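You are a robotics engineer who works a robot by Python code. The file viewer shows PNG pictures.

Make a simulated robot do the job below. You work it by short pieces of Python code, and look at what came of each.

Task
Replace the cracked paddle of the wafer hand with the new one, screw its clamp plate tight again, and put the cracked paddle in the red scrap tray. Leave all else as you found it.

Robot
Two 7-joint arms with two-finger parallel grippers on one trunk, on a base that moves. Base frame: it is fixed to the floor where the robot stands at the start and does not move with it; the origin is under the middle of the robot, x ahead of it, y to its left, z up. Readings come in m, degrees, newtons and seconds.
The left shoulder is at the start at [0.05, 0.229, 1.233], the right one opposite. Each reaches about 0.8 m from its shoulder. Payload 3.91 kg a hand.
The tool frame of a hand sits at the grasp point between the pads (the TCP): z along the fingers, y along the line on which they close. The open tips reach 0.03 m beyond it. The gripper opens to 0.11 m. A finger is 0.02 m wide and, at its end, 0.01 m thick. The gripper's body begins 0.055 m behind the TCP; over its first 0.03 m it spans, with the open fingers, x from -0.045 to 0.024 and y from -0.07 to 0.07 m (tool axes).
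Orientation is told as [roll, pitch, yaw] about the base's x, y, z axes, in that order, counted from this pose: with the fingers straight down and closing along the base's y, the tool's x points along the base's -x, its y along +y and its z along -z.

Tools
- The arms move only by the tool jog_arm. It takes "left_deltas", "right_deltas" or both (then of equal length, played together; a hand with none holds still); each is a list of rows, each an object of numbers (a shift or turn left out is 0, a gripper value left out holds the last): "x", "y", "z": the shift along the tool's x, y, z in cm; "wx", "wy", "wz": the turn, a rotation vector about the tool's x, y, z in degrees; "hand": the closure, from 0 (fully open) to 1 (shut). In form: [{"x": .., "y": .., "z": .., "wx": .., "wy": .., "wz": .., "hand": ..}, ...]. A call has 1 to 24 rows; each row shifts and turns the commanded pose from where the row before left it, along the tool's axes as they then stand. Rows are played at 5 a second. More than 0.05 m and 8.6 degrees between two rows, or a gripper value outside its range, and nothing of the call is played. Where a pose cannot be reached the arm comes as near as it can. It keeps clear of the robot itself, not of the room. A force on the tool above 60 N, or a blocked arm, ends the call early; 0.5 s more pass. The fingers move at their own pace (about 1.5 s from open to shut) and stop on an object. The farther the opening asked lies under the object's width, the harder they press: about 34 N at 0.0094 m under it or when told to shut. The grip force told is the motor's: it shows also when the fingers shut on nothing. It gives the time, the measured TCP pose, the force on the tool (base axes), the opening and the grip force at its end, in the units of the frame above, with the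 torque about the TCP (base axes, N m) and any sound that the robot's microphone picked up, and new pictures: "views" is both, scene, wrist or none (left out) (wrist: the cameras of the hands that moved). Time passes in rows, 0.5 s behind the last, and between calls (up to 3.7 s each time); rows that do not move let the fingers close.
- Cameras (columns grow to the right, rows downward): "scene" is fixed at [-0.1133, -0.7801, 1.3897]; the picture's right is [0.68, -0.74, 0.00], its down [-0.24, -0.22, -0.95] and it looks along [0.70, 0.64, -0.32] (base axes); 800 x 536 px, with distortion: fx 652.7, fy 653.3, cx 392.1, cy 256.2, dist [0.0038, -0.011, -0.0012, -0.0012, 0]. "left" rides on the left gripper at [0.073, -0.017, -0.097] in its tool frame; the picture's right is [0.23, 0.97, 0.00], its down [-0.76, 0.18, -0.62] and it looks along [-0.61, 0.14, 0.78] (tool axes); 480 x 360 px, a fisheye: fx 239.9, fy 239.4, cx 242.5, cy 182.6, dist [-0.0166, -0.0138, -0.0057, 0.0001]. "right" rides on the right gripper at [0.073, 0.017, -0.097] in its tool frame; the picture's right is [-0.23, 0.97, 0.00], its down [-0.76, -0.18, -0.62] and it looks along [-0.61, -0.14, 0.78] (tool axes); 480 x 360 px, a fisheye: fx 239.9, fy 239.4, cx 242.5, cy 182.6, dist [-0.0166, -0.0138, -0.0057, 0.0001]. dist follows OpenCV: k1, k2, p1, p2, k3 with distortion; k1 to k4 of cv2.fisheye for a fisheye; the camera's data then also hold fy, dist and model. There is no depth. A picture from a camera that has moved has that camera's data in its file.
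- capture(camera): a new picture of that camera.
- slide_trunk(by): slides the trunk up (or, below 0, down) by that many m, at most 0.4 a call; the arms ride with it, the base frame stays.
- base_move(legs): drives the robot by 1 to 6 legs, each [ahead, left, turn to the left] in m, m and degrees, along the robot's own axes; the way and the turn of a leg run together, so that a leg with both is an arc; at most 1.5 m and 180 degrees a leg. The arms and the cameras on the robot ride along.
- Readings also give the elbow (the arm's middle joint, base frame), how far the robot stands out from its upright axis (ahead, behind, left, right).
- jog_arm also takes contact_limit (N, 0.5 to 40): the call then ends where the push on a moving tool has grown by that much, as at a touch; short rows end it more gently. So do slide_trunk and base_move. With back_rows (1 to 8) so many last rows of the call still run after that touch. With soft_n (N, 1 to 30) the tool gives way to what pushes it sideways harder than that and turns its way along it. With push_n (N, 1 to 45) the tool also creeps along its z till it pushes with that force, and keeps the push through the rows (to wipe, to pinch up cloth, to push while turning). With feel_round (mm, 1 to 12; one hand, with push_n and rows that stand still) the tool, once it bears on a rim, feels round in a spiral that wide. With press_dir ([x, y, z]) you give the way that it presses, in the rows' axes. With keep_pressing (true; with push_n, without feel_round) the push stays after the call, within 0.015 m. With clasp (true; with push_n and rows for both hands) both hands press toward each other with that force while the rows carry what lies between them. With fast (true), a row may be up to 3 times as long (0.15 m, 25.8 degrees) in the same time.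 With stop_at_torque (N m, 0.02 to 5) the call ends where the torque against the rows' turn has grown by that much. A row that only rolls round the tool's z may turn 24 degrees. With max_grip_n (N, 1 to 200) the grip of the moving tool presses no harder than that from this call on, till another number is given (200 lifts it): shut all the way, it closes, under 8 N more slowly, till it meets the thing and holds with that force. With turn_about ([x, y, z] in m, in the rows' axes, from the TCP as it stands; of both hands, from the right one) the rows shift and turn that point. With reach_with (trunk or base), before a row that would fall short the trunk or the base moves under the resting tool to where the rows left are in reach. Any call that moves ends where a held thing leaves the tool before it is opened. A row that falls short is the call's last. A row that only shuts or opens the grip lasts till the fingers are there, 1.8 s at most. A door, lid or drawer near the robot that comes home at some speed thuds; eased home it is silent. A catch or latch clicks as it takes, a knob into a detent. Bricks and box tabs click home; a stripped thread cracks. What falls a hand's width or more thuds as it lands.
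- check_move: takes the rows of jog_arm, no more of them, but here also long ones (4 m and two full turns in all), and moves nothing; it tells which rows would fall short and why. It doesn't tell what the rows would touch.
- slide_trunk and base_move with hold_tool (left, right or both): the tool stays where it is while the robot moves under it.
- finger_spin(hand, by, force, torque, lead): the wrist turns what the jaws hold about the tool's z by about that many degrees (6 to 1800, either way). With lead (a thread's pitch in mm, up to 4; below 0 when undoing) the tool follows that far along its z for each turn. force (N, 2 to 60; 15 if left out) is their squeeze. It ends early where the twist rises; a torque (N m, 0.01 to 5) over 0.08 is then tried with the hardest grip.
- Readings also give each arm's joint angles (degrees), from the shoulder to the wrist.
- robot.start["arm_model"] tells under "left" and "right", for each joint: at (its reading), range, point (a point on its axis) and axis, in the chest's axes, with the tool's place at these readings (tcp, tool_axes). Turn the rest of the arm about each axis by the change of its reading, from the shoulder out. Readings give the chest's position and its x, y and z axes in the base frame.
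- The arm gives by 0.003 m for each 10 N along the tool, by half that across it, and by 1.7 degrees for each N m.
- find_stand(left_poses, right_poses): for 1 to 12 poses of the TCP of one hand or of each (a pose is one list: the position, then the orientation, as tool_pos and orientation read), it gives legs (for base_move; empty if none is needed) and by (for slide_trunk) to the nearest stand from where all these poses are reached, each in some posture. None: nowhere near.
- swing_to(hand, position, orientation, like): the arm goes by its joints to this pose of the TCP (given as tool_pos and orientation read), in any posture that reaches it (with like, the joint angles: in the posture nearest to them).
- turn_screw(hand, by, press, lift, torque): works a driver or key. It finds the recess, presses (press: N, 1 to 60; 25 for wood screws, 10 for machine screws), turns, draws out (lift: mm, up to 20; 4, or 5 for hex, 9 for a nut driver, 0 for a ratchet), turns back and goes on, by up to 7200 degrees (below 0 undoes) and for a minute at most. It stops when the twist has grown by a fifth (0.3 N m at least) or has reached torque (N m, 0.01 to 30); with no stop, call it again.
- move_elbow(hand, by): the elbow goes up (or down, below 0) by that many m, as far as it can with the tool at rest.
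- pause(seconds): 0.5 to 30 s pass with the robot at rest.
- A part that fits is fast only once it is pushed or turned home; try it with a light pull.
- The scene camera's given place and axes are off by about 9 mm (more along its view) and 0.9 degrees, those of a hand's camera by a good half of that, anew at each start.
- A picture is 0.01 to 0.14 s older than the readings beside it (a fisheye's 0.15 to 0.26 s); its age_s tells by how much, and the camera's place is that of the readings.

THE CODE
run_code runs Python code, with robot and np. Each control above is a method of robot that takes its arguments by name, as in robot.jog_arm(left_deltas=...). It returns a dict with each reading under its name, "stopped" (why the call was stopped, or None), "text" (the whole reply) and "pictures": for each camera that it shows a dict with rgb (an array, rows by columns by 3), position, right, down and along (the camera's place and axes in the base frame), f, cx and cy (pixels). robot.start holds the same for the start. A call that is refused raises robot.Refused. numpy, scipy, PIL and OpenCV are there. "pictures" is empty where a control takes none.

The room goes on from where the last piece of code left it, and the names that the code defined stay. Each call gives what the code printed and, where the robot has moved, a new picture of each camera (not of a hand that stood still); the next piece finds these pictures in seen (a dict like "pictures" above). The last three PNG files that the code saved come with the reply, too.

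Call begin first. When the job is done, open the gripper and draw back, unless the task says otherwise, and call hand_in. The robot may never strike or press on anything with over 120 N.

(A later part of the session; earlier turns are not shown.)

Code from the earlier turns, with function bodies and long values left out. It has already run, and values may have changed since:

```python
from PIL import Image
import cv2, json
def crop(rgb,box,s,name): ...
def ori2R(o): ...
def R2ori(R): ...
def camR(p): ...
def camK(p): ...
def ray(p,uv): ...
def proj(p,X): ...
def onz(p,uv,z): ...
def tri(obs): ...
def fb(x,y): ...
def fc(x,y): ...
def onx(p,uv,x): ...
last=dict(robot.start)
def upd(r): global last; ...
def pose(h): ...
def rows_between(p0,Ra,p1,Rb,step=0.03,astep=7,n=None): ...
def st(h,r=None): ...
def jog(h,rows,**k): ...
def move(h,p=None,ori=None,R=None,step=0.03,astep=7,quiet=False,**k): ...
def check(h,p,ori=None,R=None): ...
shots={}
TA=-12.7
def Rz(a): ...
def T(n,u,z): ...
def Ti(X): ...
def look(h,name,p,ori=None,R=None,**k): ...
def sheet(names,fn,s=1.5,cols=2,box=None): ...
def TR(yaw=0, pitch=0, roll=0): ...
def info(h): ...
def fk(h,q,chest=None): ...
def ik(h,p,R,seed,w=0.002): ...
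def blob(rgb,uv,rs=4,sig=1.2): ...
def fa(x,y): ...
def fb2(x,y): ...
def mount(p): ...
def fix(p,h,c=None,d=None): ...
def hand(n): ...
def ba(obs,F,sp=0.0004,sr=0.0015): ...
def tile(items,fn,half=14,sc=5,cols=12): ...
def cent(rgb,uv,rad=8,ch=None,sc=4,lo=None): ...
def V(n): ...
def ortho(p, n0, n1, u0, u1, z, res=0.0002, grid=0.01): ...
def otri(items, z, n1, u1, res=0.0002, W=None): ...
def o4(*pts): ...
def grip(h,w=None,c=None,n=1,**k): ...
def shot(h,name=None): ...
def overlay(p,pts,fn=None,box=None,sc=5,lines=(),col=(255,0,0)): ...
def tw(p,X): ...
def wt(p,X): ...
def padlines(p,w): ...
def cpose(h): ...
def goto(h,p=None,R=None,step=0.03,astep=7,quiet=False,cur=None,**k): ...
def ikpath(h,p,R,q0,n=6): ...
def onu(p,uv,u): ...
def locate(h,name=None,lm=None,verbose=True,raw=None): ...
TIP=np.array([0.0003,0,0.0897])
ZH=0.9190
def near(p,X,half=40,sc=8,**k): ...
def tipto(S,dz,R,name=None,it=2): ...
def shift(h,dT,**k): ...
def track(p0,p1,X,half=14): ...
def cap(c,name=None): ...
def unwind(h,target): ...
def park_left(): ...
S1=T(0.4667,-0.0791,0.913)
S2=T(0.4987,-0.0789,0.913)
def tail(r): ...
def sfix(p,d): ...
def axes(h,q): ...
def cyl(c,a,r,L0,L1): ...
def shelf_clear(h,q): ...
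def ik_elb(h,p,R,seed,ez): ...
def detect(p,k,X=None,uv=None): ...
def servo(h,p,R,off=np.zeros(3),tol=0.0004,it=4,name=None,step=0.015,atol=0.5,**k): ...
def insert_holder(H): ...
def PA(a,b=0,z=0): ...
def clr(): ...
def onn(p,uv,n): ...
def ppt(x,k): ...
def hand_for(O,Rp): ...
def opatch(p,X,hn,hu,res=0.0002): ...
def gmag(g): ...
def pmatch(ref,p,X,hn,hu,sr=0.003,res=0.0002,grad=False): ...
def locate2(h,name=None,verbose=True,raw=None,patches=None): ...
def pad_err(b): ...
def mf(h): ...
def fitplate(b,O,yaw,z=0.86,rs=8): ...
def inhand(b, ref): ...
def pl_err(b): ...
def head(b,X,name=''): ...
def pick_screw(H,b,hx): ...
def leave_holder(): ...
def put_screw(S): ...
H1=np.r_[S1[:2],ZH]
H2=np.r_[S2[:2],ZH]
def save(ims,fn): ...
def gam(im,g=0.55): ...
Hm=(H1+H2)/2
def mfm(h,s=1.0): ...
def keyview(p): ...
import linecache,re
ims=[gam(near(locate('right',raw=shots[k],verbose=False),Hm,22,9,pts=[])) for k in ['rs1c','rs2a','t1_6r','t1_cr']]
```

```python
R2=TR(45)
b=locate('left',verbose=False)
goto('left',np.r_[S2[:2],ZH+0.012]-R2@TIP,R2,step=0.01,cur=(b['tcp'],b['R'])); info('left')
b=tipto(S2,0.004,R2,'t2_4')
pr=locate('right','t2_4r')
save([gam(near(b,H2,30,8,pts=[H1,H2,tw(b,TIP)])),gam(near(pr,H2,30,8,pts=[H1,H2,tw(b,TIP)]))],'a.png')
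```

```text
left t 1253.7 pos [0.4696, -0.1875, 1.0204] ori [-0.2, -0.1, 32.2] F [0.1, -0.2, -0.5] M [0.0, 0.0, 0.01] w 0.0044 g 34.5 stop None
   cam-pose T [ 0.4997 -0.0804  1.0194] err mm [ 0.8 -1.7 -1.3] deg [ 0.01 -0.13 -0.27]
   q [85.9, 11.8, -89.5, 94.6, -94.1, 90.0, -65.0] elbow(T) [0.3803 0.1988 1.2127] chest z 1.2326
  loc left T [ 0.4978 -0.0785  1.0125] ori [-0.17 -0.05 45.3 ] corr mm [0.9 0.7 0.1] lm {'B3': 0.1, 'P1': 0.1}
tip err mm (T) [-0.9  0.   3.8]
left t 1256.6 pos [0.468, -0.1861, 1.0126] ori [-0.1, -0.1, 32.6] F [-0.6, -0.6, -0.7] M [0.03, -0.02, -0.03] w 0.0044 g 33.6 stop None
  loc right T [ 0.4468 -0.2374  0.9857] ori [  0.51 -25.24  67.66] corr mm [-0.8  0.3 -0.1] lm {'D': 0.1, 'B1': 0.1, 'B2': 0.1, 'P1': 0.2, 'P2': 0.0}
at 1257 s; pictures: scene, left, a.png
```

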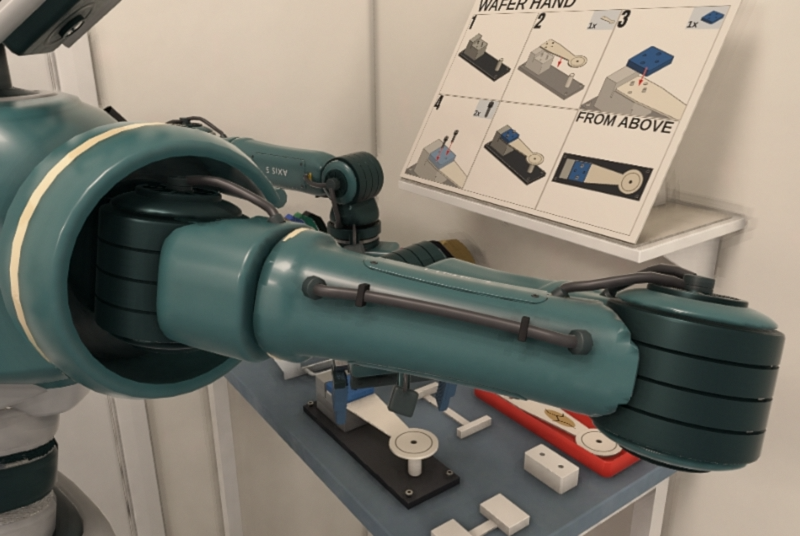

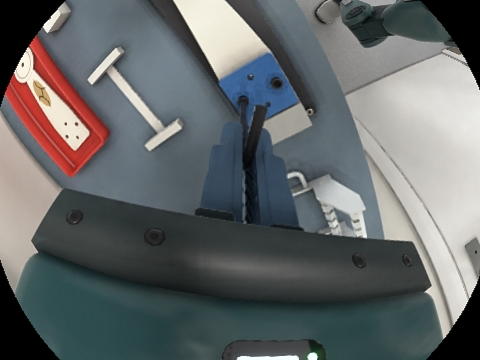

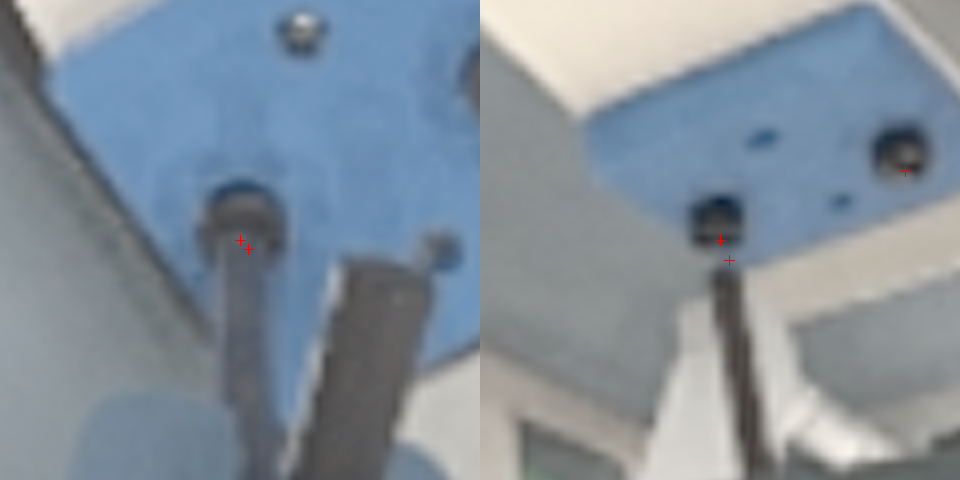

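```python
def tipz(Hx):
    b=locate('left',verbose=False); return np.round(Ti(tw(b,TIP)-Hx)*1000,1)
r=jog('left',[dict(z=0.1)]*11+[{}],contact_limit=4); st('left'); print(tipz(H2))
r=jog('left',[{}]*3,push_n=6,keep_pressing=True); st('left'); print(tipz(H2))
LOG=[]
def step(d=5,**k):
    r=jog('left',[dict(wz=d/2)]*2+[{}],**k)
    row=(r['time_s'],r['left_orientation'][2],r['left_tool_pos'][2],r['left_moment'][2],r['left_ft_force'][2],r['left_width'],r['left_moment'][0],r['left_moment'][1],r['left_joint angles'][6])
    LOG.append(row); print(row,r['stopped'] or '', r.get('sound','')); return r
for i in range(14):
    r=step(5,stop_at_torque=0.3)
    if r['stopped'] or r['left_moment'][2]>0.25: break
print(tipz(H2))
```

```text
left t 1258.7 pos [0.4689, -0.1868, 1.0065] ori [0.0, -0.1, 32.6] F [0.0, 0.9, 0.4] M [0.02, 0.05, 0.04] w 0.0044 g 34.0 stop stopped in row 8 (left hand): the force on the tool changed by as much as was asked; the commanded pose now lies on the row's line, as far along as the tool got
[-1.1 -0.3 -2. ]
left t 1260.0 pos [0.4688, -0.1868, 1.0065] ori [-0.1, -0.1, 32.6] F [-1.2, 0.9, 7.0] M [0.02, -0.01, 0.01] w 0.0044 g 34.3 stop None
[-1.  -0.4 -2.1]
(1261.3, 27.6, 1.0064, 0.0, 6.1, 0.0044, 0.14, 0.04, -69.4)  
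(1262.0, 22.5, 1.0074, 0.01, 6.1, 0.0044, 0.06, -0.01, -74.9)  
(1262.7, 17.5, 1.0044, -0.01, -0.3, 0.0044, 0.01, 0.0, -79.7)  
(1263.4, 12.4, 1.0044, 0.03, 1.9, 0.0044, -0.01, 0.03, -85.0)  
(1264.1, 7.5, 1.0044, 0.04, 0.6, 0.0044, 0.01, -0.02, -89.7)  
(1264.8, 2.6, 1.0044, 0.02, 0.2, 0.0044, 0.03, 0.02, -94.8)  
(1265.5, -2.5, 1.0044, -0.02, -0.1, 0.0044, 0.15, 0.12, -99.9)  
(1266.2, -7.4, 1.0044, 0.07, -0.5, 0.0044, 0.1, 0.18, -104.9)  
(1266.9, -12.5, 1.0044, 0.07, -0.8, 0.0044, 0.12, 0.15, -109.8)  
(1267.7, -17.6, 1.0044, 0.04, 2.9, 0.0044, 0.04, 0.05, -114.9)  
(1268.4, -22.6, 1.0045, 0.1, 3.0, 0.0044, 0.05, 0.1, -119.8)  
(1269.3, -27.4, 1.0045, 0.11, 3.2, 0.0044, 0.14, 0.09, -125.0)  
(1270.0, -32.4, 1.0045, 0.14, 1.4, 0.0044, 0.23, 0.12, -129.6)  
(1270.9, -37.4, 1.0046, 0.14, 0.3, 0.0044, 0.22, 0.04, -134.6)  
[-0.8  0.6 -4.4]
at 1272 s; pictures: scene, left
```

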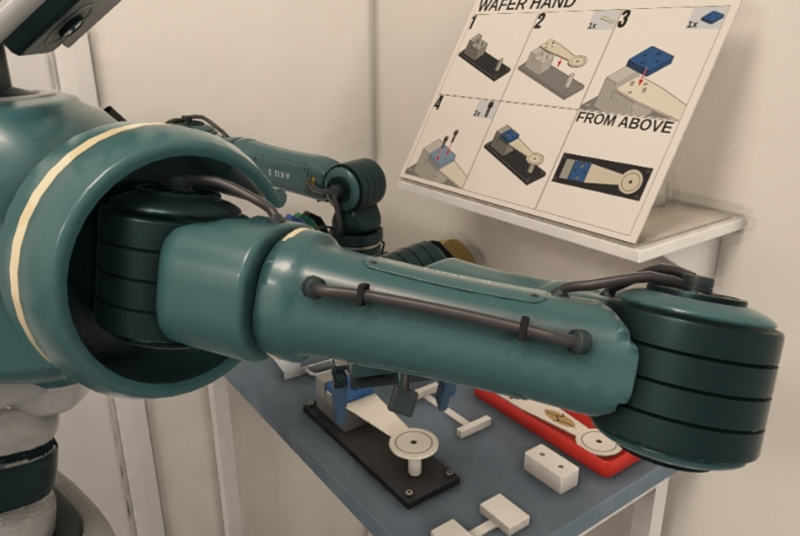

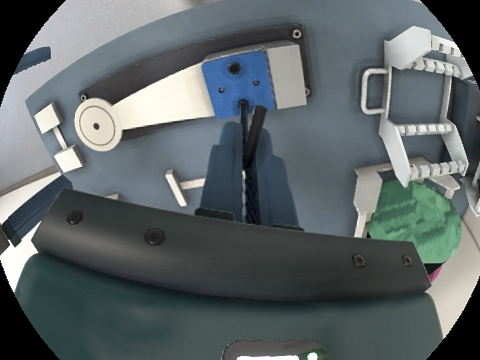

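```python
r=jog('left',[{}]*3,push_n=5,keep_pressing=True); st('left')
for i in range(5):
    r=step(5,stop_at_torque=0.3)
    if r['stopped'] or r['left_moment'][2]>0.3 or r['left_width']>0.0049: break
for i in range(4):
    r=upd(robot.pause(seconds=0.5)); print(r['time_s'],r['left_moment'],r['left_orientation'],r['left_width'])
print(tipz(H2))
```

```text
left t 1272.3 pos [0.4697, -0.1866, 1.0046] ori [0.3, 0.7, -37.6] F [-1.7, 3.5, 6.2] M [0.24, 0.16, 0.08] w 0.0044 g 34.3 stop None
(1273.0, -42.2, 1.0046, 0.13, 4.1, 0.0044, 0.19, 0.08, -139.5)  
(1273.8, -47.3, 1.0045, 0.16, 6.6, 0.0045, 0.24, 0.09, -144.4)  
(1274.5, -52.2, 1.0045, 0.15, 6.7, 0.0045, 0.24, 0.01, -149.5)  
(1275.1, -57.3, 1.0045, 0.17, 6.4, 0.0045, 0.21, 0.07, -154.3)  
(1275.9, -62.5, 1.0045, 0.21, 6.9, 0.0045, 0.22, 0.07, -159.6)  
1276.4 [0.2, 0.1, 0.13] [0.0, 0.6, -62.6] 0.0045
1276.9 [0.2, 0.07, 0.09] [0.1, 0.6, -62.8] 0.0045
1277.4 [0.23, 0.09, 0.17] [0.1, 0.6, -62.8] 0.0045
1277.9 [0.24, 0.09, 0.14] [0.1, 0.6, -62.8] 0.0045
[ 0.1  0.9 -4.3]
at 1278 s; pictures: scene, left
```

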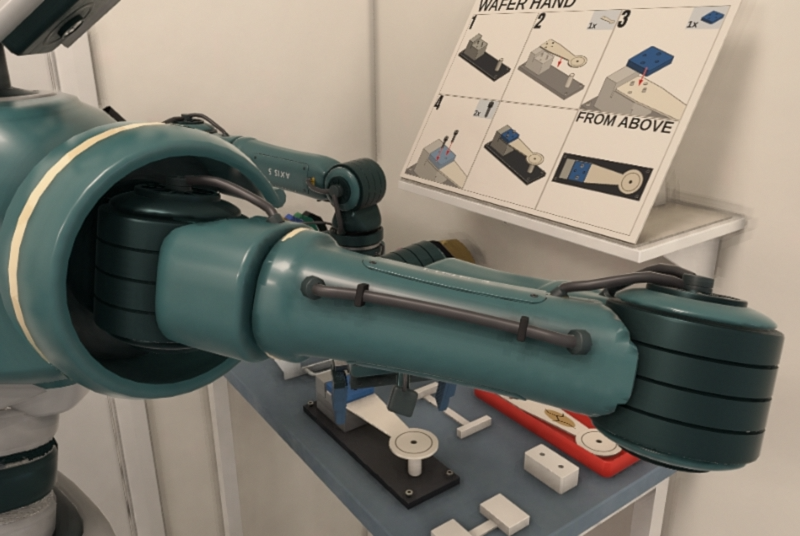

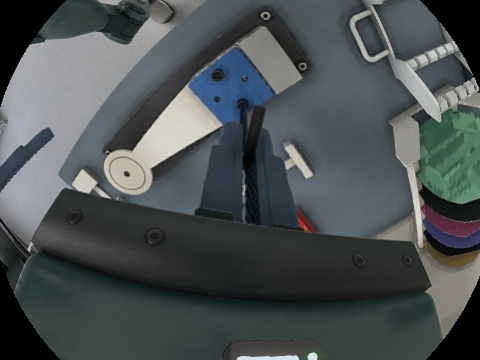

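```python
r=jog('left',[dict(wz=-2.5)]*2+[{}]); st('left')
r=jog('left',[dict(z=-0.25)]*4+[{}]); st('left')
R2=TR(4+12.7)
b=locate('left',verbose=False)
goto('left',np.r_[S2[:2],ZH+0.003]+T(-0.0008,0,0)-R2@TIP,R2,step=0.01,cur=(b['tcp'],b['R']),quiet=True); 
e=tipz(H2); print(e); st('left')
if np.hypot(e[0]+0.8,e[1])>0.7:
    shift('left',(-(e[0]+0.8)/1000,-e[1]/1000,0)); print(tipz(H2))
r=jog('left',[dict(z=0.1)]*12+[{}],contact_limit=4); st('left'); print(tipz(H2))
```

```text
left t 1279.4 pos [0.4698, -0.1868, 1.0046] ori [0.0, 0.4, -57.8] F [0.6, 1.5, 6.7] M [0.1, 0.0, -0.03] w 0.0044 g 34.2 stop None
left t 1280.4 pos [0.4691, -0.1873, 1.0118] ori [-0.3, 0.1, -57.6] F [-0.8, 0.5, -0.3] M [0.01, -0.01, -0.03] w 0.0044 g 34.0 stop None
[-1.9 -0.6  2.9]
left t 1284.1 pos [0.4679, -0.1867, 1.0108] ori [0.0, -0.1, 3.7] F [-0.3, -0.2, -1.7] M [0.0, -0.02, -0.02] w 0.0044 g 33.6 stop None
[-1.1  0.5  2.9]
left t 1287.8 pos [0.4695, -0.1877, 1.0044] ori [0.0, -0.1, 3.7] F [-0.6, -0.1, 1.1] M [0.0, -0.05, 0.01] w 0.0044 g 34.5 stop stopped in row 11 (left hand): the force on the tool changed by as much as was asked; the commanded pose now lies on the row's line, as far along as the tool got
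[-0.   0.2 -4. ]
at 1288 s; pictures: scene, left
```

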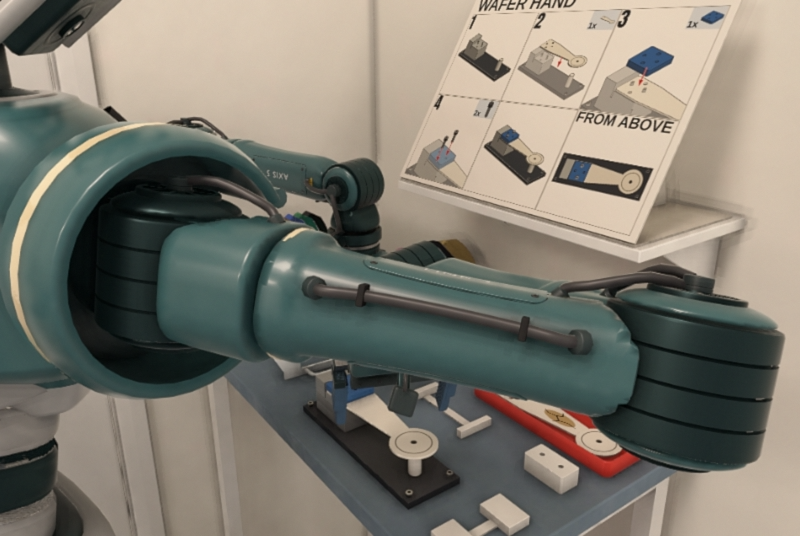

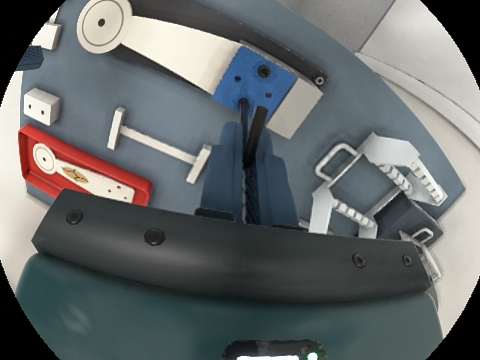

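```python
r=jog('left',[{}]*3,push_n=5,keep_pressing=True); st('left')
ims=[keyview(shot('left'))]
for i in range(14):
    r=step(4,stop_at_torque=0.45)
    if r['stopped'] or r['left_moment'][2]>0.40 or r['left_width']>0.0049: break
ims.append(keyview(shot('left'))); save(ims,'a.png')
```

```text
left t 1289.1 pos [0.4695, -0.1877, 1.0044] ori [0.0, -0.2, 3.7] F [-1.0, 0.5, 7.0] M [0.04, 0.04, 0.0] w 0.0044 g 34.0 stop None
(1290.5, 0.2, 1.0044, 0.08, 5.3, 0.0044, 0.03, 0.01, -96.9)  
(1291.2, -3.5, 1.0044, 0.2, 3.8, 0.0045, 0.08, 0.03, -100.7)  
(1292.0, -7.8, 1.0044, 0.23, 4.4, 0.0045, 0.08, 0.04, -105.0)  
(1292.7, -11.6, 1.0044, 0.23, 3.4, 0.0045, 0.01, 0.06, -108.9)  
(1293.5, -15.6, 1.0044, 0.19, 6.7, 0.0045, -0.01, 0.08, -112.8)  
(1294.2, -19.6, 1.0044, 0.25, 4.3, 0.0045, 0.03, 0.03, -116.7)  
(1294.9, -23.5, 1.0049, 0.24, 4.3, 0.0045, 0.1, 0.01, -120.6)  
(1295.6, -27.6, 1.0028, 0.27, 4.7, 0.0045, 0.09, -0.03, -124.7)  
(1296.3, -31.5, 1.0028, 0.3, 4.3, 0.0045, 0.08, 0.0, -128.6)  
(1297.0, -35.5, 1.0028, 0.31, 5.4, 0.0049, 0.0, 0.01, -132.5)  
(1297.7, -39.2, 1.0028, 0.33, 4.8, 0.0049, 0.06, 0.01, -136.3)  
(1298.4, -43.6, 1.0028, 0.3, 4.6, 0.0049, 0.05, -0.08, -140.5)  
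(1299.1, -47.3, 1.0028, 0.28, 4.8, 0.0047, 0.08, -0.05, -144.4)  
(1299.8, -51.3, 1.0028, 0.35, 5.3, 0.0047, 0.04, -0.02, -148.3)
at 1300 s; pictures: scene, left, a.png
```

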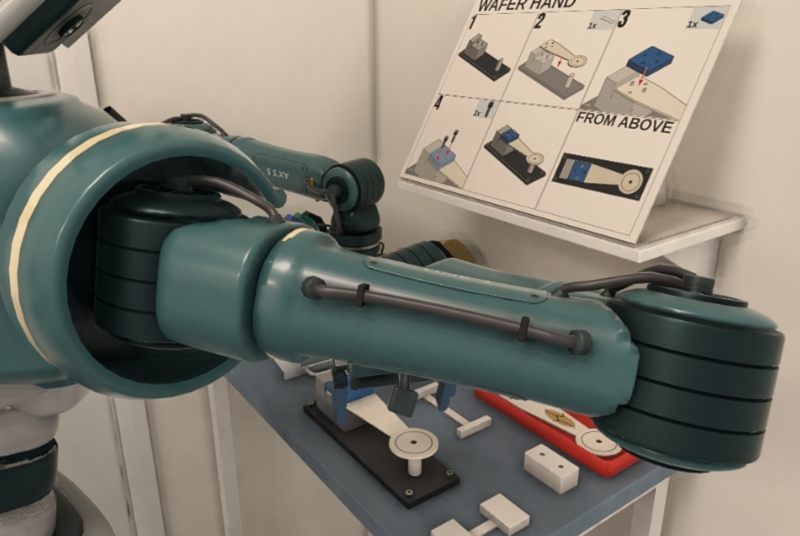

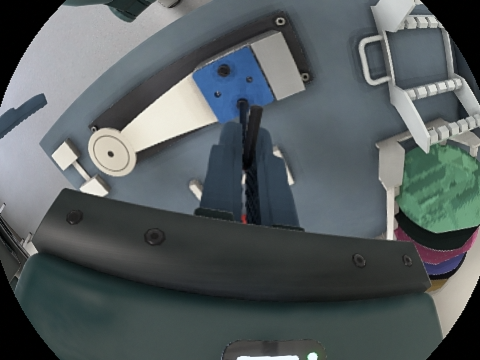

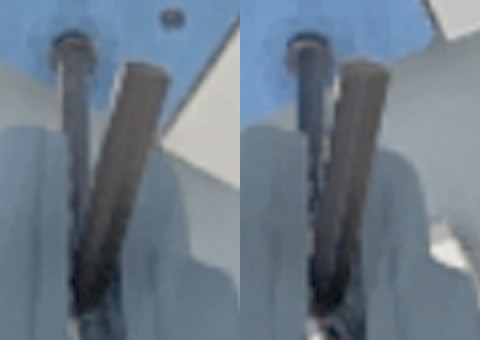

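```python
r=jog('left',[dict(wz=-2.5)]*3+[{}]); st('left')
r=jog('left',[dict(z=-0.3)]*8+[{}]); st('left')
unwind('left',-90)
print(shots['rs1c'].keys())
for k,p in shots.items():
    if 'position' not in p: continue
    d=np.array(p['position'])-Hm; dist=np.linalg.norm(d)
    c=np.dot(-d/dist,p['along'])
    if dist<0.33: print(k,p.get('t'),'dist %.3f elev %.0f offaxis %.0f'%(dist,np.degrees(np.arcsin(d[2]/dist)),np.degrees(np.arccos(c))),np.round(Ti(np.array(p['position'])),3))
```

```text
left t 1301.4 pos [0.4692, -0.1859, 1.0027] ori [0.1, 0.0, -44.6] F [-0.3, -0.8, 6.3] M [-0.03, 0.08, 0.01] w 0.0044 g 33.6 stop None
left t 1303.2 pos [0.4706, -0.1855, 1.0273] ori [0.2, -0.1, -44.5] F [0.7, 0.1, -0.2] M [0.03, -0.02, 0.0] w 0.0043 g 34.3 stop None
left t 1304.5 pos [0.4683, -0.1857, 1.0275] ori [0.0, -0.2, 6.9] F [0.2, -0.8, -0.4] M [0.01, -0.02, 0.03] w 0.0043 g 33.7 stop None
   q [87.6, 12.0, -90.4, 95.1, -92.8, 89.3, -89.9] elbow(T) [0.3777 0.1981 1.2211] chest z 1.233
dict_keys(['position', 'right', 'down', 'along', 'f', 'cx', 'cy', 'fy', 'dist', 'model', 'age_s', 'rgb', 'tcp', 'R'])
l1 None dist 0.197 elev 63 offaxis 12 [ 0.398 -0.104  1.095]
l2 None dist 0.166 elev 78 offaxis 29 [ 0.459 -0.102  1.082]
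l3 None dist 0.169 elev 73 offaxis 45 [ 0.503 -0.125  1.08 ]
k1 None dist 0.321 elev 34 offaxis 61 [ 0.4   -0.333  1.098]
la None dist 0.200 elev 62 offaxis 12 [ 0.397 -0.116  1.096]
lb None dist 0.166 elev 61 offaxis 32 [ 0.425 -0.136  1.064]
lc None dist 0.181 elev 68 offaxis 24 [ 0.416 -0.083  1.087]
le None dist 0.191 elev 69 offaxis 17 [ 0.436 -0.131  1.097]
lf None dist 0.193 elev 71 offaxis 6 [ 0.424 -0.096  1.102]
lg None dist 0.185 elev 65 offaxis 27 [ 0.418 -0.123  1.087]
ra None dist 0.289 elev 28 offaxis 67 [ 0.416 -0.326  1.055]
rb None dist 0.262 elev 29 offaxis 70 [ 0.425 -0.302  1.045]
rc None dist 0.262 elev 40 offaxis 41 [ 0.429 -0.272  1.088]
rd None dist 0.188 elev 64 offaxis 21 [ 0.405 -0.104  1.088]
re None dist 0.158 elev 67 offaxis 35 [ 0.425 -0.104  1.064]
rf None dist 0.173 elev 75 offaxis 26 [ 0.443 -0.057  1.086]
rg None dist 0.167 elev 88 offaxis 38 [ 0.488 -0.078  1.086]
rh None dist 0.192 elev 72 offaxis 13 [ 0.426 -0.093  1.102]
ri None dist 0.183 elev 66 offaxis 17 [ 0.418 -0.118  1.086]
rj None dist 0.184 elev 66 offaxis 16 [ 0.432 -0.134  1.087]
g24 None dist 0.302 elev 25 offaxis 69 [ 0.408 -0.343  1.044]
key_pre None dist 0.278 elev 14 offaxis 78 [ 0.41  -0.339  0.984]
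key_grip None dist 0.277 elev 13 offaxis 78 [ 0.41  -0.339  0.984]
key_up None dist 0.329 elev 34 offaxis 62 [ 0.409 -0.341  1.104]
ho_r None dist 0.191 elev 31 offaxis 44 [ 0.428 -0.234  1.016]
ho_l1 None dist 0.320 elev 78 offaxis 29 [ 0.459 -0.016  1.232]
ho_r2 None dist 0.191 elev 30 offaxis 44 [ 0.428 -0.234  1.016]
ho_l2 None dist 0.286 elev 78 offaxis 28 [ 0.452 -0.027  1.199]
ho_r3 None dist 0.190 elev 30 offaxis 44 [ 0.428 -0.234  1.016]
ho_l3 None dist 0.254 elev 78 offaxis 28 [ 0.445 -0.042  1.168]
ho_r4 None dist 0.191 elev 30 offaxis 44 [ 0.428 -0.234  1.016]
ho_l4 None dist 0.253 elev 79 offaxis 28 [ 0.447 -0.043  1.167]
ho_r5 None dist 0.250 elev 30 offaxis 43 [ 0.408 -0.283  1.044]
ho_l5 None dist 0.253 elev 78 offaxis 28 [ 0.447 -0.043  1.167]
s1a None dist 0.234 elev 67 offaxis 16 [ 0.404 -0.122  1.135]
rs1a None dist 0.294 elev 23 offaxis 17 [ 0.407 -0.338  1.036]
s1b None dist 0.211 elev 65 offaxis 14 [ 0.404 -0.12   1.111]
rs1b None dist 0.275 elev 26 offaxis 10 [ 0.384 -0.305  1.04 ]
s1c None dist 0.201 elev 69 offaxis 18 [ 0.478 -0.006  1.107]
rs1c None dist 0.294 elev 25 offaxis 10 [ 0.391 -0.329  1.043]
s2a None dist 0.201 elev 67 offaxis 17 [ 0.509 -0.006  1.105]
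rs2a None dist 0.294 elev 25 offaxis 10 [ 0.391 -0.329  1.043]
rk None dist 0.163 elev 60 offaxis 12 [ 0.402 -0.081  1.061]
rl None dist 0.149 elev 73 offaxis 23 [ 0.438 -0.084  1.061]
rm None dist 0.152 elev 70 offaxis 18 [ 0.497 -0.028  1.061]
rn None dist 0.165 elev 59 offaxis 8 [0.499 0.004 1.061]
ro None dist 0.158 elev 66 offaxis 16 [ 0.545 -0.097  1.063]
rp None dist 0.158 elev 64 offaxis 13 [ 0.437 -0.026  1.061]
rq None dist 0.171 elev 56 offaxis 6 [ 0.425 -0.155  1.061]
scr1 None dist 0.181 elev 62 offaxis 12 [ 0.428 -0.144  1.079]
lpark None dist 0.252 elev 56 offaxis 93 [0.43  0.052 1.128]
h1a None dist 0.258 elev 21 offaxis 86 [ 0.504 -0.319  1.011]
h1done None dist 0.268 elev 20 offaxis 91 [ 0.551 -0.322  1.011]
scr2 None dist 0.174 elev 68 offaxis 17 [ 0.45  -0.136  1.08 ]
h2done None dist 0.242 elev 22 offaxis 90 [ 0.551 -0.292  1.011]
rt1 None dist 0.230 elev 25 offaxis 91 [ 0.502 -0.286  1.017]
rt2 None dist 0.112 elev 59 offaxis 81 [ 0.502 -0.134  1.015]
rt3 None dist 0.104 elev 70 offaxis 74 [ 0.505 -0.051  1.017]
plate_grip None dist 0.136 elev 56 offaxis 5 [ 0.5   -0.005  1.032]
plate_up None dist 0.165 elev 64 offaxis 12 [ 0.499 -0.007  1.067]
plate_down None dist 0.164 elev 22 offaxis 89 [ 0.598 -0.179  0.98 ]
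plate_left None dist 0.206 elev 43 offaxis 72 [ 0.597 -0.178  1.058]
rv1 None dist 0.151 elev 74 offaxis 23 [ 0.499 -0.041  1.064]
rv2 None dist 0.163 elev 70 offaxis 10 [ 0.428 -0.072  1.072]
rv3 None dist 0.145 elev 83 offaxis 42 [ 0.498 -0.09   1.063]
pad_grip None dist 0.106 elev 78 offaxis 29 [ 0.5   -0.064  1.023]
pad_up None dist 0.120 elev 79 offaxis 31 [ 0.5   -0.066  1.037]
tray1 None dist 0.291 elev 18 offaxis 78 [ 0.748 -0.156  1.008]
tray2 None dist 0.278 elev 13 offaxis 82 [ 0.743 -0.155  0.98 ]
rw1 None dist 0.141 elev 68 offaxis 17 [ 0.497 -0.029  1.05 ]
rw2 None dist 0.149 elev 69 offaxis 8 [ 0.431 -0.063  1.058]
rplate None dist 0.212 elev 40 offaxis 69 [ 0.495 -0.24   1.057]
rx1 None dist 0.121 elev 53 offaxis 72 [ 0.545 -0.04   1.015]
rx2 None dist 0.148 elev 40 offaxis 51 [ 0.565 -0.     1.014]
rx3 None dist 0.105 elev 63 offaxis 62 [ 0.529 -0.093  1.013]
new_grip None dist 0.152 elev 26 offaxis 92 [ 0.612 -0.034  0.985]
rz1 None dist 0.146 elev 70 offaxis 19 [ 0.497 -0.03   1.056]
rz2 None dist 0.123 elev 77 offaxis 27 [ 0.5   -0.057  1.038]
newseat None dist 0.109 elev 75 offaxis 25 [ 0.499 -0.055  1.024]
pl_look None dist 0.203 elev 39 offaxis 80 [ 0.58  -0.203  1.046]
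pl_hand None dist 0.218 elev 41 offaxis 77 [ 0.588 -0.207  1.061]
plate_back None dist 0.166 elev 64 offaxis 12 [ 0.5   -0.008  1.068]
sc3 None dist 0.240 elev 23 offaxis 90 [ 0.541 -0.291  1.014]
sc4 None dist 0.166 elev 70 offaxis 19 [ 0.428 -0.063  1.075]
sc5 None dist 0.181 elev 60 offaxis 9 [ 0.395 -0.065  1.076]
board None dist 0.284 elev 76 offaxis 105 [ 0.427 -0.039  1.194]
t1_25 None dist 0.228 elev 67 offaxis 16 [ 0.405 -0.119  1.13 ]
t1_6 None dist 0.212 elev 66 offaxis 14 [ 0.405 -0.119  1.113]
t1_6r None dist 0.295 elev 25 offaxis 10 [ 0.393 -0.331  1.043]
t1_a None dist 0.208 elev 65 offaxis 13 [ 0.396 -0.07   1.108]
t1_ar None dist 0.295 elev 25 offaxis 10 [ 0.393 -0.331  1.043]
t1_b None dist 0.211 elev 65 offaxis 14 [ 0.405 -0.121  1.111]
t1_cr None dist 0.295 elev 25 offaxis 10 [ 0.393 -0.331  1.043]
t2_4 None dist 0.202 elev 70 offaxis 19 [ 0.458 -0.143  1.109]
t2_4r None dist 0.295 elev 25 offaxis 10 [ 0.393 -0.331  1.043]
at 1305 s; pictures: scene, left
```

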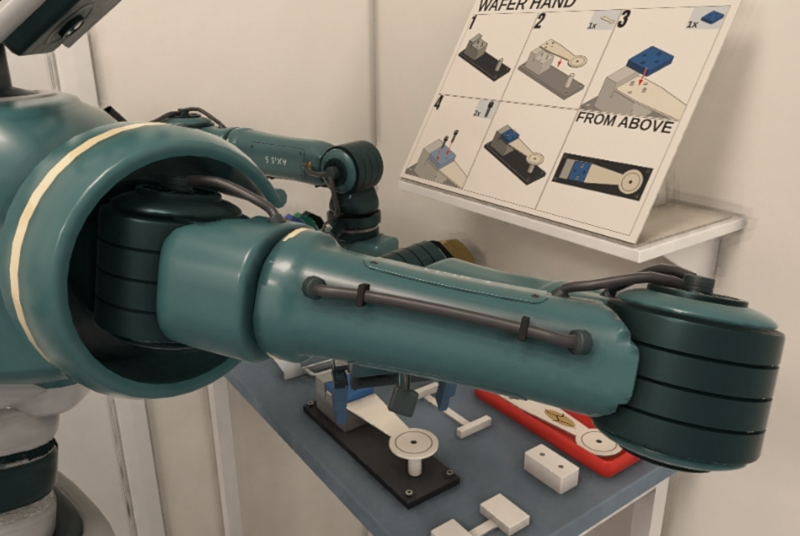

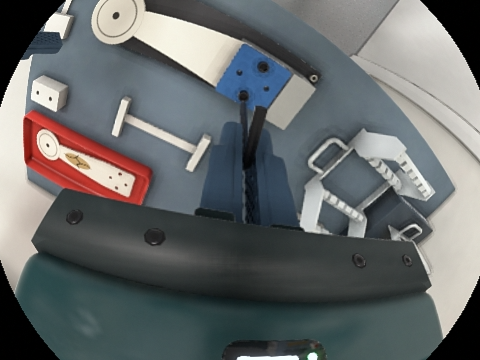

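```python
for i in range(3):
    cap('right','now%d'%i); upd(robot.pause(seconds=0.5))
def headmeas(q,S,show=False):
    # resample in a plane through the screw axis facing the camera; coordinates mm
    d=np.array(q['position'])-(S+[0,0,0.0025]); d/=np.linalg.norm(d)
    ex=np.cross([0,0,1.],d); ex/=np.linalg.norm(ex); ey=np.cross(d,ex)
    g=np.arange(-9,9.01,0.15); X,Y=np.meshgrid(g,-g)
    Pw=S+[0,0,0.0025]+X[...,None]*ex/1000+Y[...,None]*ey/1000
    uv=proj(q,Pw.reshape(-1,3)).reshape(X.shape+(2,)).astype(np.float32)
    im=cv2.remap(q['rgb'].astype(np.float32),uv[...,0],uv[...,1],cv2.INTER_CUBIC)
    return im,g
keys=['rs1a','rs1b','rs1c','rs2a','t1_6r','t1_ar','t1_cr','t2_4r','now0','now1','now2']
QQ={k:locate('right',raw=shots[k],verbose=False) for k in keys+['ho_r','ho_r2','ho_r3','ho_r4','ho_r5']}
rows=[]
for S in (S1,S2):
    rows.append(np.hstack([gam(np.clip(headmeas(QQ[k],S)[0],0,255).astype(np.uint8)) for k in keys]))
A=np.vstack(rows); Image.fromarray(A).resize((int(A.shape[1]*1.3),int(A.shape[0]*1.3))).save('a.png')
rows=[]
for S in (S1,S2):
    rows.append(np.hstack([gam(np.clip(headmeas(QQ[k],S)[0],0,255).astype(np.uint8)) for k in ['ho_r','ho_r2','ho_r3','ho_r4','ho_r5']]))
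A=np.vstack(rows); Image.fromarray(A).resize((int(A.shape[1]*2),int(A.shape[0]*2))).save('b.png')
```

```text
at 1308 s; pictures: scene, a.png, b.png
```

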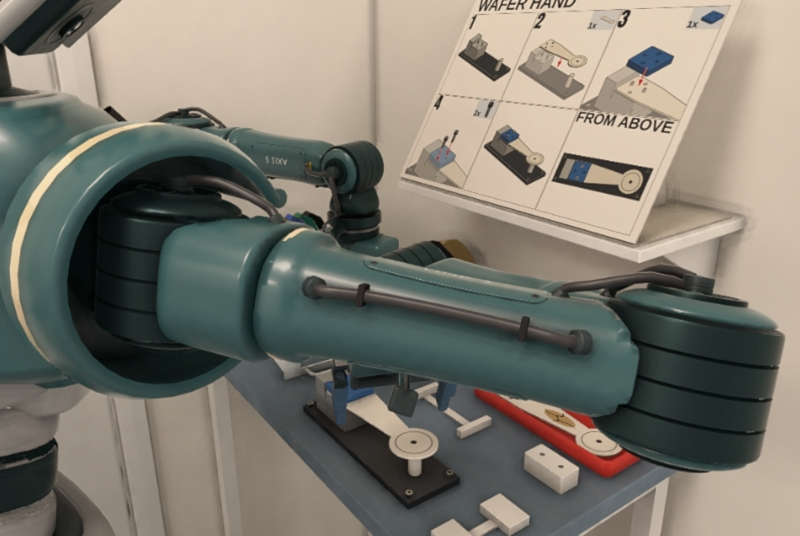

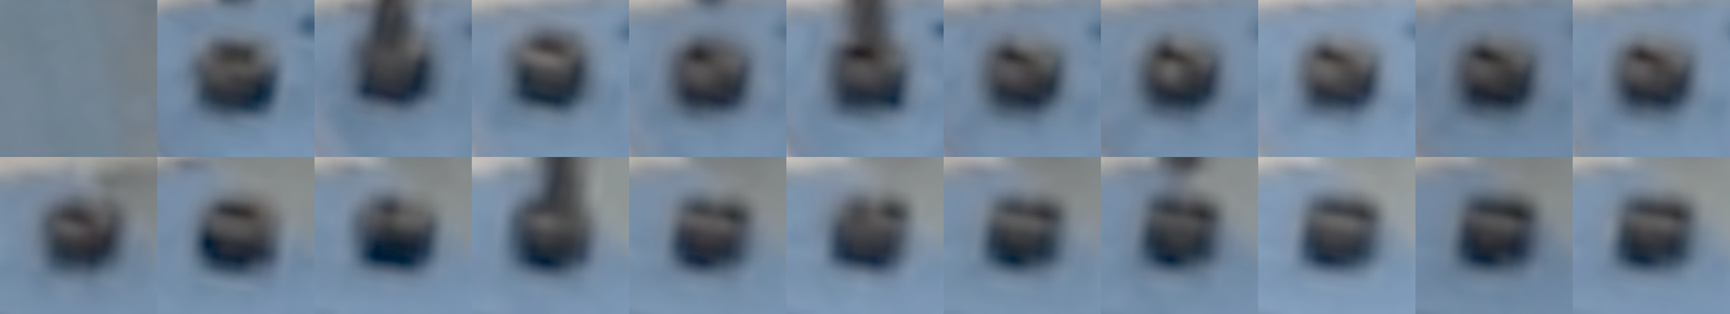

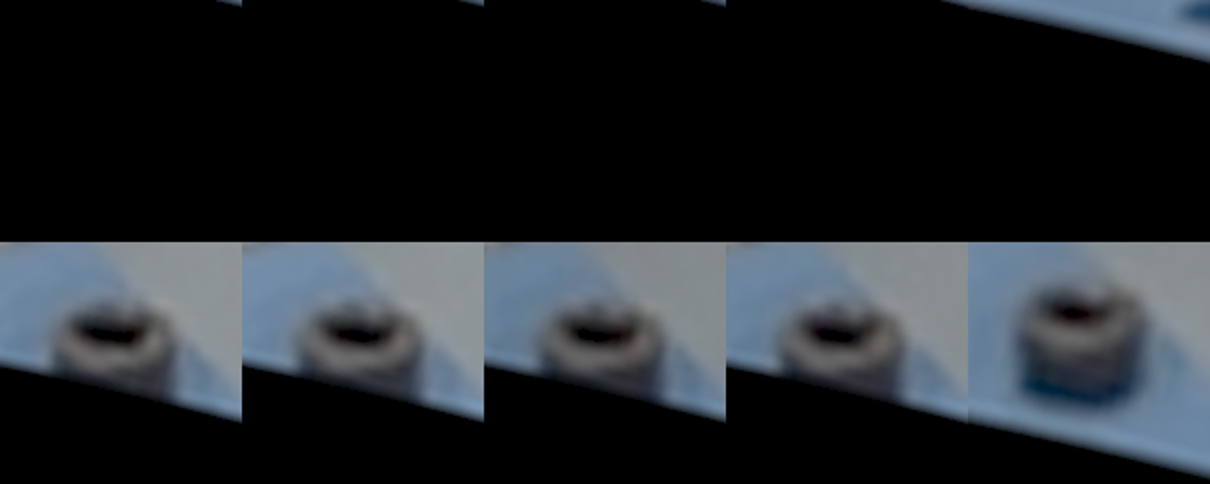

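```python
def edges(q,S):
    im,g=headmeas(q,S); y=-g
    sel=np.abs(g-0.6)<2.6
    out=[]
    for ch in (im[...,2],im[...,2]-im[...,0]):
        pr_=ch[:,sel].mean(1)
        inner=pr_[(y>-1.5)&(y<3)].mean()
        top=pr_[(y>6.5)&(y<8)].mean(); bot=pr_[(y<-6)&(y>-8)].mean()
        wt_=(y>1.5)&(y<7); wb=(y<-0.5)&(y>-6.5)
        et=7-np.clip((pr_[wt_]-inner)/(top-inner),-0.3,1.3).sum()*0.15
        eb=-6.5+np.clip((pr_[wb]-inner)/(bot-inner),-0.3,1.3).sum()*0.15
        out+= [et,eb]
    return np.round(out,2)
for k in keys: print(k,'S1',edges(QQ[k],S1),'S2',edges(QQ[k],S2),list(QQ[k]['obs']))
```

```text
rs1a S1 [ 3.17 -7.05  2.93 -0.03] S2 [ 4.17 -4.58  2.43 -3.75] ['D', 'B2', 'P1']
rs1b S1 [ 4.36 -4.66  4.73 -3.78] S2 [ 4.26 -4.74  4.31 -3.85] ['D', 'B1', 'B2', 'P1', 'P2']
rs1c S1 [ 3.9  -3.64  6.43 -3.3 ] S2 [ 3.8  -4.65  4.08 -3.67] ['D', 'B1', 'B2', 'P1', 'P2']
rs2a S1 [ 5.06 -4.14  5.6  -3.39] S2 [ 4.4  -4.76  3.76 -3.77] ['D', 'B1', 'B2', 'P1', 'P2']
t1_6r S1 [ 4.35 -4.52  4.38 -3.76] S2 [ 4.02 -4.57  3.81 -3.72] ['D', 'B1', 'B2', 'P1', 'P2']
t1_ar S1 [ 4.56 -4.41  5.12 -3.68] S2 [ 4.25 -4.47  3.94 -3.74] ['D', 'B1', 'B2', 'P1', 'P2']
t1_cr S1 [ 4.   -4.51  4.5  -3.69] S2 [ 4.12 -4.46  3.68 -3.66] ['D', 'B1', 'B2', 'P1', 'P2']
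t2_4r S1 [ 4.23 -4.48  4.71 -3.56] S2 [ 3.42 -4.19  3.59 -3.59] ['D', 'B1', 'B2', 'P1', 'P2']
now0 S1 [ 4.09 -4.43  4.49 -3.59] S2 [ 4.48 -4.47  3.72 -3.71] ['D', 'B1', 'B2', 'P1', 'P2']
now1 S1 [ 4.1  -4.49  4.59 -3.72] S2 [ 4.49 -4.32  3.78 -3.69] ['D', 'B1', 'B2', 'P1', 'P2']
now2 S1 [ 4.08 -4.46  4.55 -3.63] S2 [ 4.39 -4.41  3.89 -3.68] ['D', 'B1', 'B2', 'P1', 'P2']
at 1308 s; pictures: none, as the robot has not moved
```

```python
print([k for k in last if not k.startswith(('left','right'))])
def step(d=5,**k):
    r=jog('left',[dict(wz=d/2)]*2+[{}],**k)
    row=(r['time_s'],r['left_orientation'][2],r['left_tool_pos'][2],r['left_moment'][2],r['left_ft_force'][2],r['left_width'],r['left_moment'][0],r['left_moment'][1],r['left_joint angles'][6])
    LOG.append(row); print(row,r['stopped'] or '', r['text'][r['text'].find('chest axes'):].split('\n')[1:]); return r
R1=TR(18+12.7)
b=locate('left',verbose=False)
goto('left',np.r_[S1[:2],ZH+0.012]-R1@TIP,R1,step=0.01,cur=(b['tcp'],b['R']),quiet=True)
b=locate('left',verbose=False)
goto('left',np.r_[S1[:2],ZH+0.003]+T(-0.0005,0,0)-R1@TIP,R1,step=0.01,cur=(b['tcp'],b['R']),quiet=True)
e=tipz(H1); print(e); st('left')
for i in range(2):
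    if np.hypot(e[0]+0.5,e[1])>0.8:
        shift('left',(-(e[0]+0.5)/1000*0.8,-e[1]/1000*0.8,0)); e=tipz(H1); print(e)
r=jog('left',[dict(z=0.1)]*12+[{}],contact_limit=4); st('left'); print(tipz(H1))
```

```text
['stopped', 'text', 'time_s', 'trunk travel left (down, up)', 'robot x, y, heading', 'stands out', 'chest position', 'chest axes', 'pictures', 'arm_model', 'turned', '_paused', 'stopped in row 11 (right hand)', 'fingers rolled', 'strokes', 'stopped in row 17 (right hand)', 'stopped in row 16 (right hand)', 'stopped in row 13 (right hand)', 'stopped in row 7 (right hand)', 'stopped in row 10 (right hand)', 'stopped in row 8 (right hand)', 'stopped in row 9 (right hand)', 'stopped in row 6 (left hand)', 'stopped in row 8 (left hand)', 'stopped in row 11 (left hand)']
[-0.4 -0.5  3.3]
left t 1311.4 pos [0.4375, -0.1796, 1.012] ori [-0.3, 0.0, 18.3] F [0.0, 0.2, 0.6] M [0.01, -0.01, 0.02] w 0.0043 g 33.8 stop None
left t 1314.1 pos [0.438, -0.1789, 1.0036] ori [-0.3, -0.1, 18.3] F [0.2, 0.2, 0.6] M [0.04, 0.01, -0.01] w 0.0043 g 34.3 stop stopped in row 11 (left hand): the force on the tool changed by as much as was asked; the commanded pose now lies on the row's line, as far along as the tool got
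[-0.3  0.1 -4.2]
at 1315 s; pictures: scene, left
```

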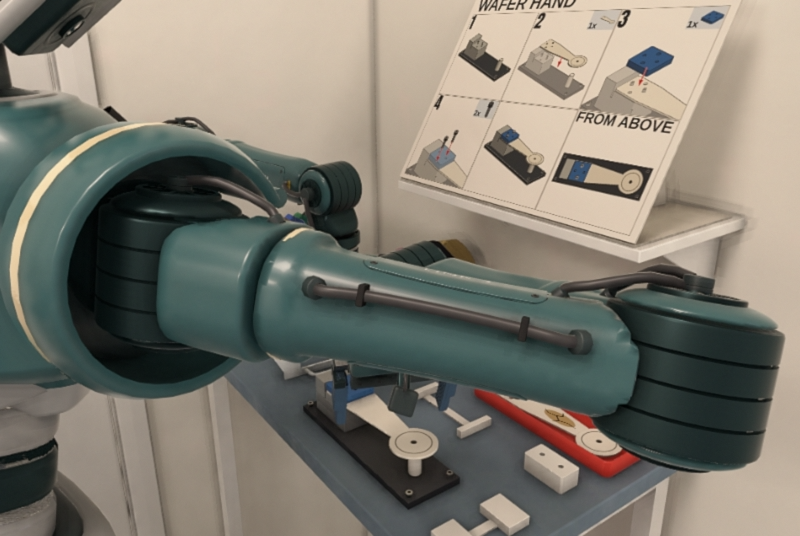

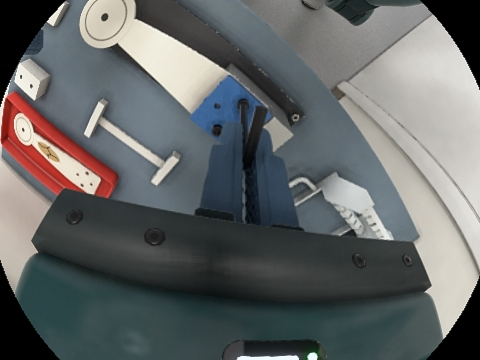

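```python
r=jog('left',[{}]*3,push_n=5,keep_pressing=True); st('left')
for i in range(7):
    r=step(3.5,stop_at_torque=0.45)
    if r['stopped'] or r['left_moment'][2]>0.39 or r['left_width']>0.0052: break
```

```text
left t 1315.4 pos [0.438, -0.1789, 1.0036] ori [-0.3, -0.1, 18.3] F [-0.3, 1.6, 7.1] M [0.05, 0.0, -0.02] w 0.0043 g 33.9 stop None
(1316.1, 15.0, 1.0047, 0.02, 6.6, 0.0043, 0.06, -0.01, -76.5)  []
(1316.9, 11.9, 1.0047, 0.26, 5.6, 0.0044, 0.13, 0.09, -79.8)  []
(1317.5, 8.6, 1.0047, 0.26, 5.4, 0.0044, 0.15, 0.11, -83.0)  []
(1318.4, 4.9, 1.0047, 0.37, 5.6, 0.0045, 0.13, 0.22, -86.4)  []
(1319.0, 1.7, 1.0047, 0.3, 5.6, 0.0045, 0.08, 0.12, -89.8)  []
(1319.9, -1.9, 1.0047, 0.38, 4.7, 0.0045, 0.12, 0.15, -93.1)  []
(1320.8, -5.4, 1.0047, 0.29, 4.6, 0.0047, 0.16, 0.07, -96.8)  []
at 1321 s; pictures: scene, left
```

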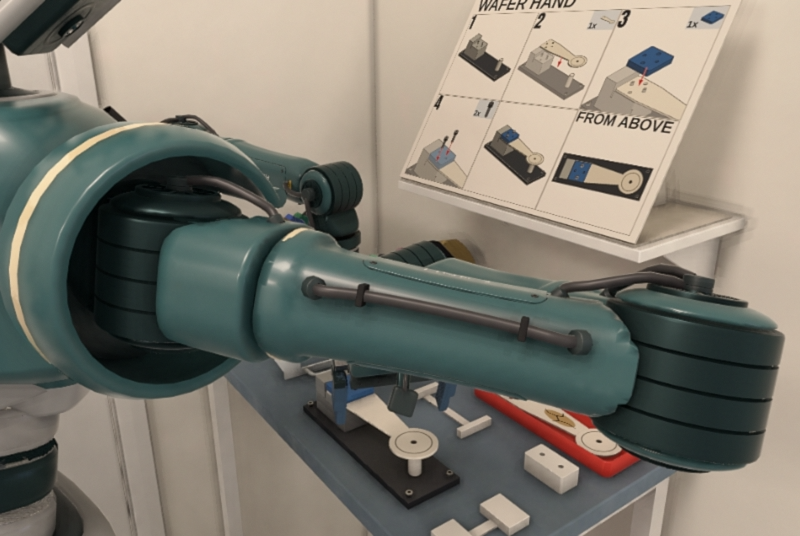

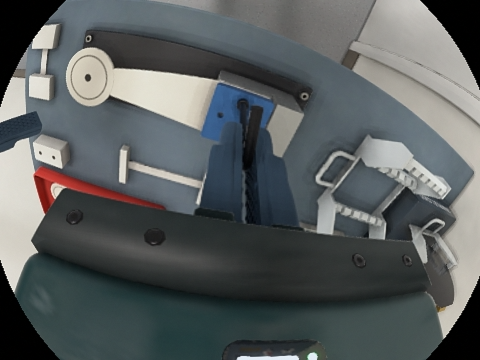

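```python
r=jog('left',[dict(wz=-2.5)]*3+[{}]); st('left')
r=jog('left',[dict(z=-0.3)]*5+[dict(z=-1.5)]*4+[{}]); st('left'); info('left')
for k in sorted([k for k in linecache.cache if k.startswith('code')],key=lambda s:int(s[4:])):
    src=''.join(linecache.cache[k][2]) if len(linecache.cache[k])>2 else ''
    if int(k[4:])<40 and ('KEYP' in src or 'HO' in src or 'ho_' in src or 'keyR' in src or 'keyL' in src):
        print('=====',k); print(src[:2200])
```

```text
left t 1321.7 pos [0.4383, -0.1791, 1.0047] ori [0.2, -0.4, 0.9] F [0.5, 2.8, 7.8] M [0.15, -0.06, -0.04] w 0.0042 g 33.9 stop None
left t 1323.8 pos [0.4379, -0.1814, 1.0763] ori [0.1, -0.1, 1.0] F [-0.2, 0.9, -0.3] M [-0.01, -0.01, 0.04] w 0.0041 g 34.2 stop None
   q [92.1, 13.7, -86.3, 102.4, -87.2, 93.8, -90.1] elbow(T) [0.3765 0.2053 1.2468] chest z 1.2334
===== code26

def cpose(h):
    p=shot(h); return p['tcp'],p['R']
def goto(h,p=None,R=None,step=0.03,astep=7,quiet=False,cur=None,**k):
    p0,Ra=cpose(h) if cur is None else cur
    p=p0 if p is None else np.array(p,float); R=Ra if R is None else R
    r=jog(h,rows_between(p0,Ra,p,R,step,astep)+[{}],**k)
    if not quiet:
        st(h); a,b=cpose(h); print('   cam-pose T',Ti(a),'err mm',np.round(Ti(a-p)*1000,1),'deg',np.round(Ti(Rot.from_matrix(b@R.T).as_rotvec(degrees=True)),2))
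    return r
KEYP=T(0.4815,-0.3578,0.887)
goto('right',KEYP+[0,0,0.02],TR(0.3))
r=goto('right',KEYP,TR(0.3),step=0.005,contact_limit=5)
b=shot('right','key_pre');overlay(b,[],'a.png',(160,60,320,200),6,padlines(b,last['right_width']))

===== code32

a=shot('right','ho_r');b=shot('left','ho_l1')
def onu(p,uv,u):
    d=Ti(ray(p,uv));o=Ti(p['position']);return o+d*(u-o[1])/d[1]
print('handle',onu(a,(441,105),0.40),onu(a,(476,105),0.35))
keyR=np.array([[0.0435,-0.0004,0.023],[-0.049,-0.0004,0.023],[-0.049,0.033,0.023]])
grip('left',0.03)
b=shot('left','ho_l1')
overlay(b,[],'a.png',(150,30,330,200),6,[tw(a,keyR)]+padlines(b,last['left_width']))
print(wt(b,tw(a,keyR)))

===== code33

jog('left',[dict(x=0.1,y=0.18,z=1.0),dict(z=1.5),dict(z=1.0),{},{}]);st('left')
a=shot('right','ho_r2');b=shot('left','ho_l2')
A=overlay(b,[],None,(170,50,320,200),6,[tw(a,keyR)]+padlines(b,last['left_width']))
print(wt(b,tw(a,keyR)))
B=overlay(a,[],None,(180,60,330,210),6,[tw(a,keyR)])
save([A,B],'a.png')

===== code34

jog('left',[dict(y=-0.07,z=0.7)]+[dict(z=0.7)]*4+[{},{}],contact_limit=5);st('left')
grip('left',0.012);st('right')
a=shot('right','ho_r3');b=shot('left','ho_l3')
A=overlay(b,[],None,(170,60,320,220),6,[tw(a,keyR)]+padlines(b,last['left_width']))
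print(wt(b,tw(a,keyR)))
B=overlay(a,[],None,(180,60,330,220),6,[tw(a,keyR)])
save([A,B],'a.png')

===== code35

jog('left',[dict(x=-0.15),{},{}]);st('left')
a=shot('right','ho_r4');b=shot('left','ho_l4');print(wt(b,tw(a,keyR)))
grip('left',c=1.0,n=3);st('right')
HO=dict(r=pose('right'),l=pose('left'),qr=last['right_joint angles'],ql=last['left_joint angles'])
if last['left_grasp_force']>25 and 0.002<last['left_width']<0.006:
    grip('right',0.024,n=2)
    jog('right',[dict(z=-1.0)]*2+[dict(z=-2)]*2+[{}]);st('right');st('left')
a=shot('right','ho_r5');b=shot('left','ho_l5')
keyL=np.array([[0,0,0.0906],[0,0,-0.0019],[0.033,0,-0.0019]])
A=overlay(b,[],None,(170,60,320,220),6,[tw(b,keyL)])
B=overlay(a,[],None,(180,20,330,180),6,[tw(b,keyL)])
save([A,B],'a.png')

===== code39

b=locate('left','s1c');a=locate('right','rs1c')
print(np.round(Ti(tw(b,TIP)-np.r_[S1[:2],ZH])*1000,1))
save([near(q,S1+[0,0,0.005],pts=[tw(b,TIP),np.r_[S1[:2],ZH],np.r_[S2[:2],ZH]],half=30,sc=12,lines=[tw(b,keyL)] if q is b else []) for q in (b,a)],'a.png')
at 1324 s; pictures: scene, left
```

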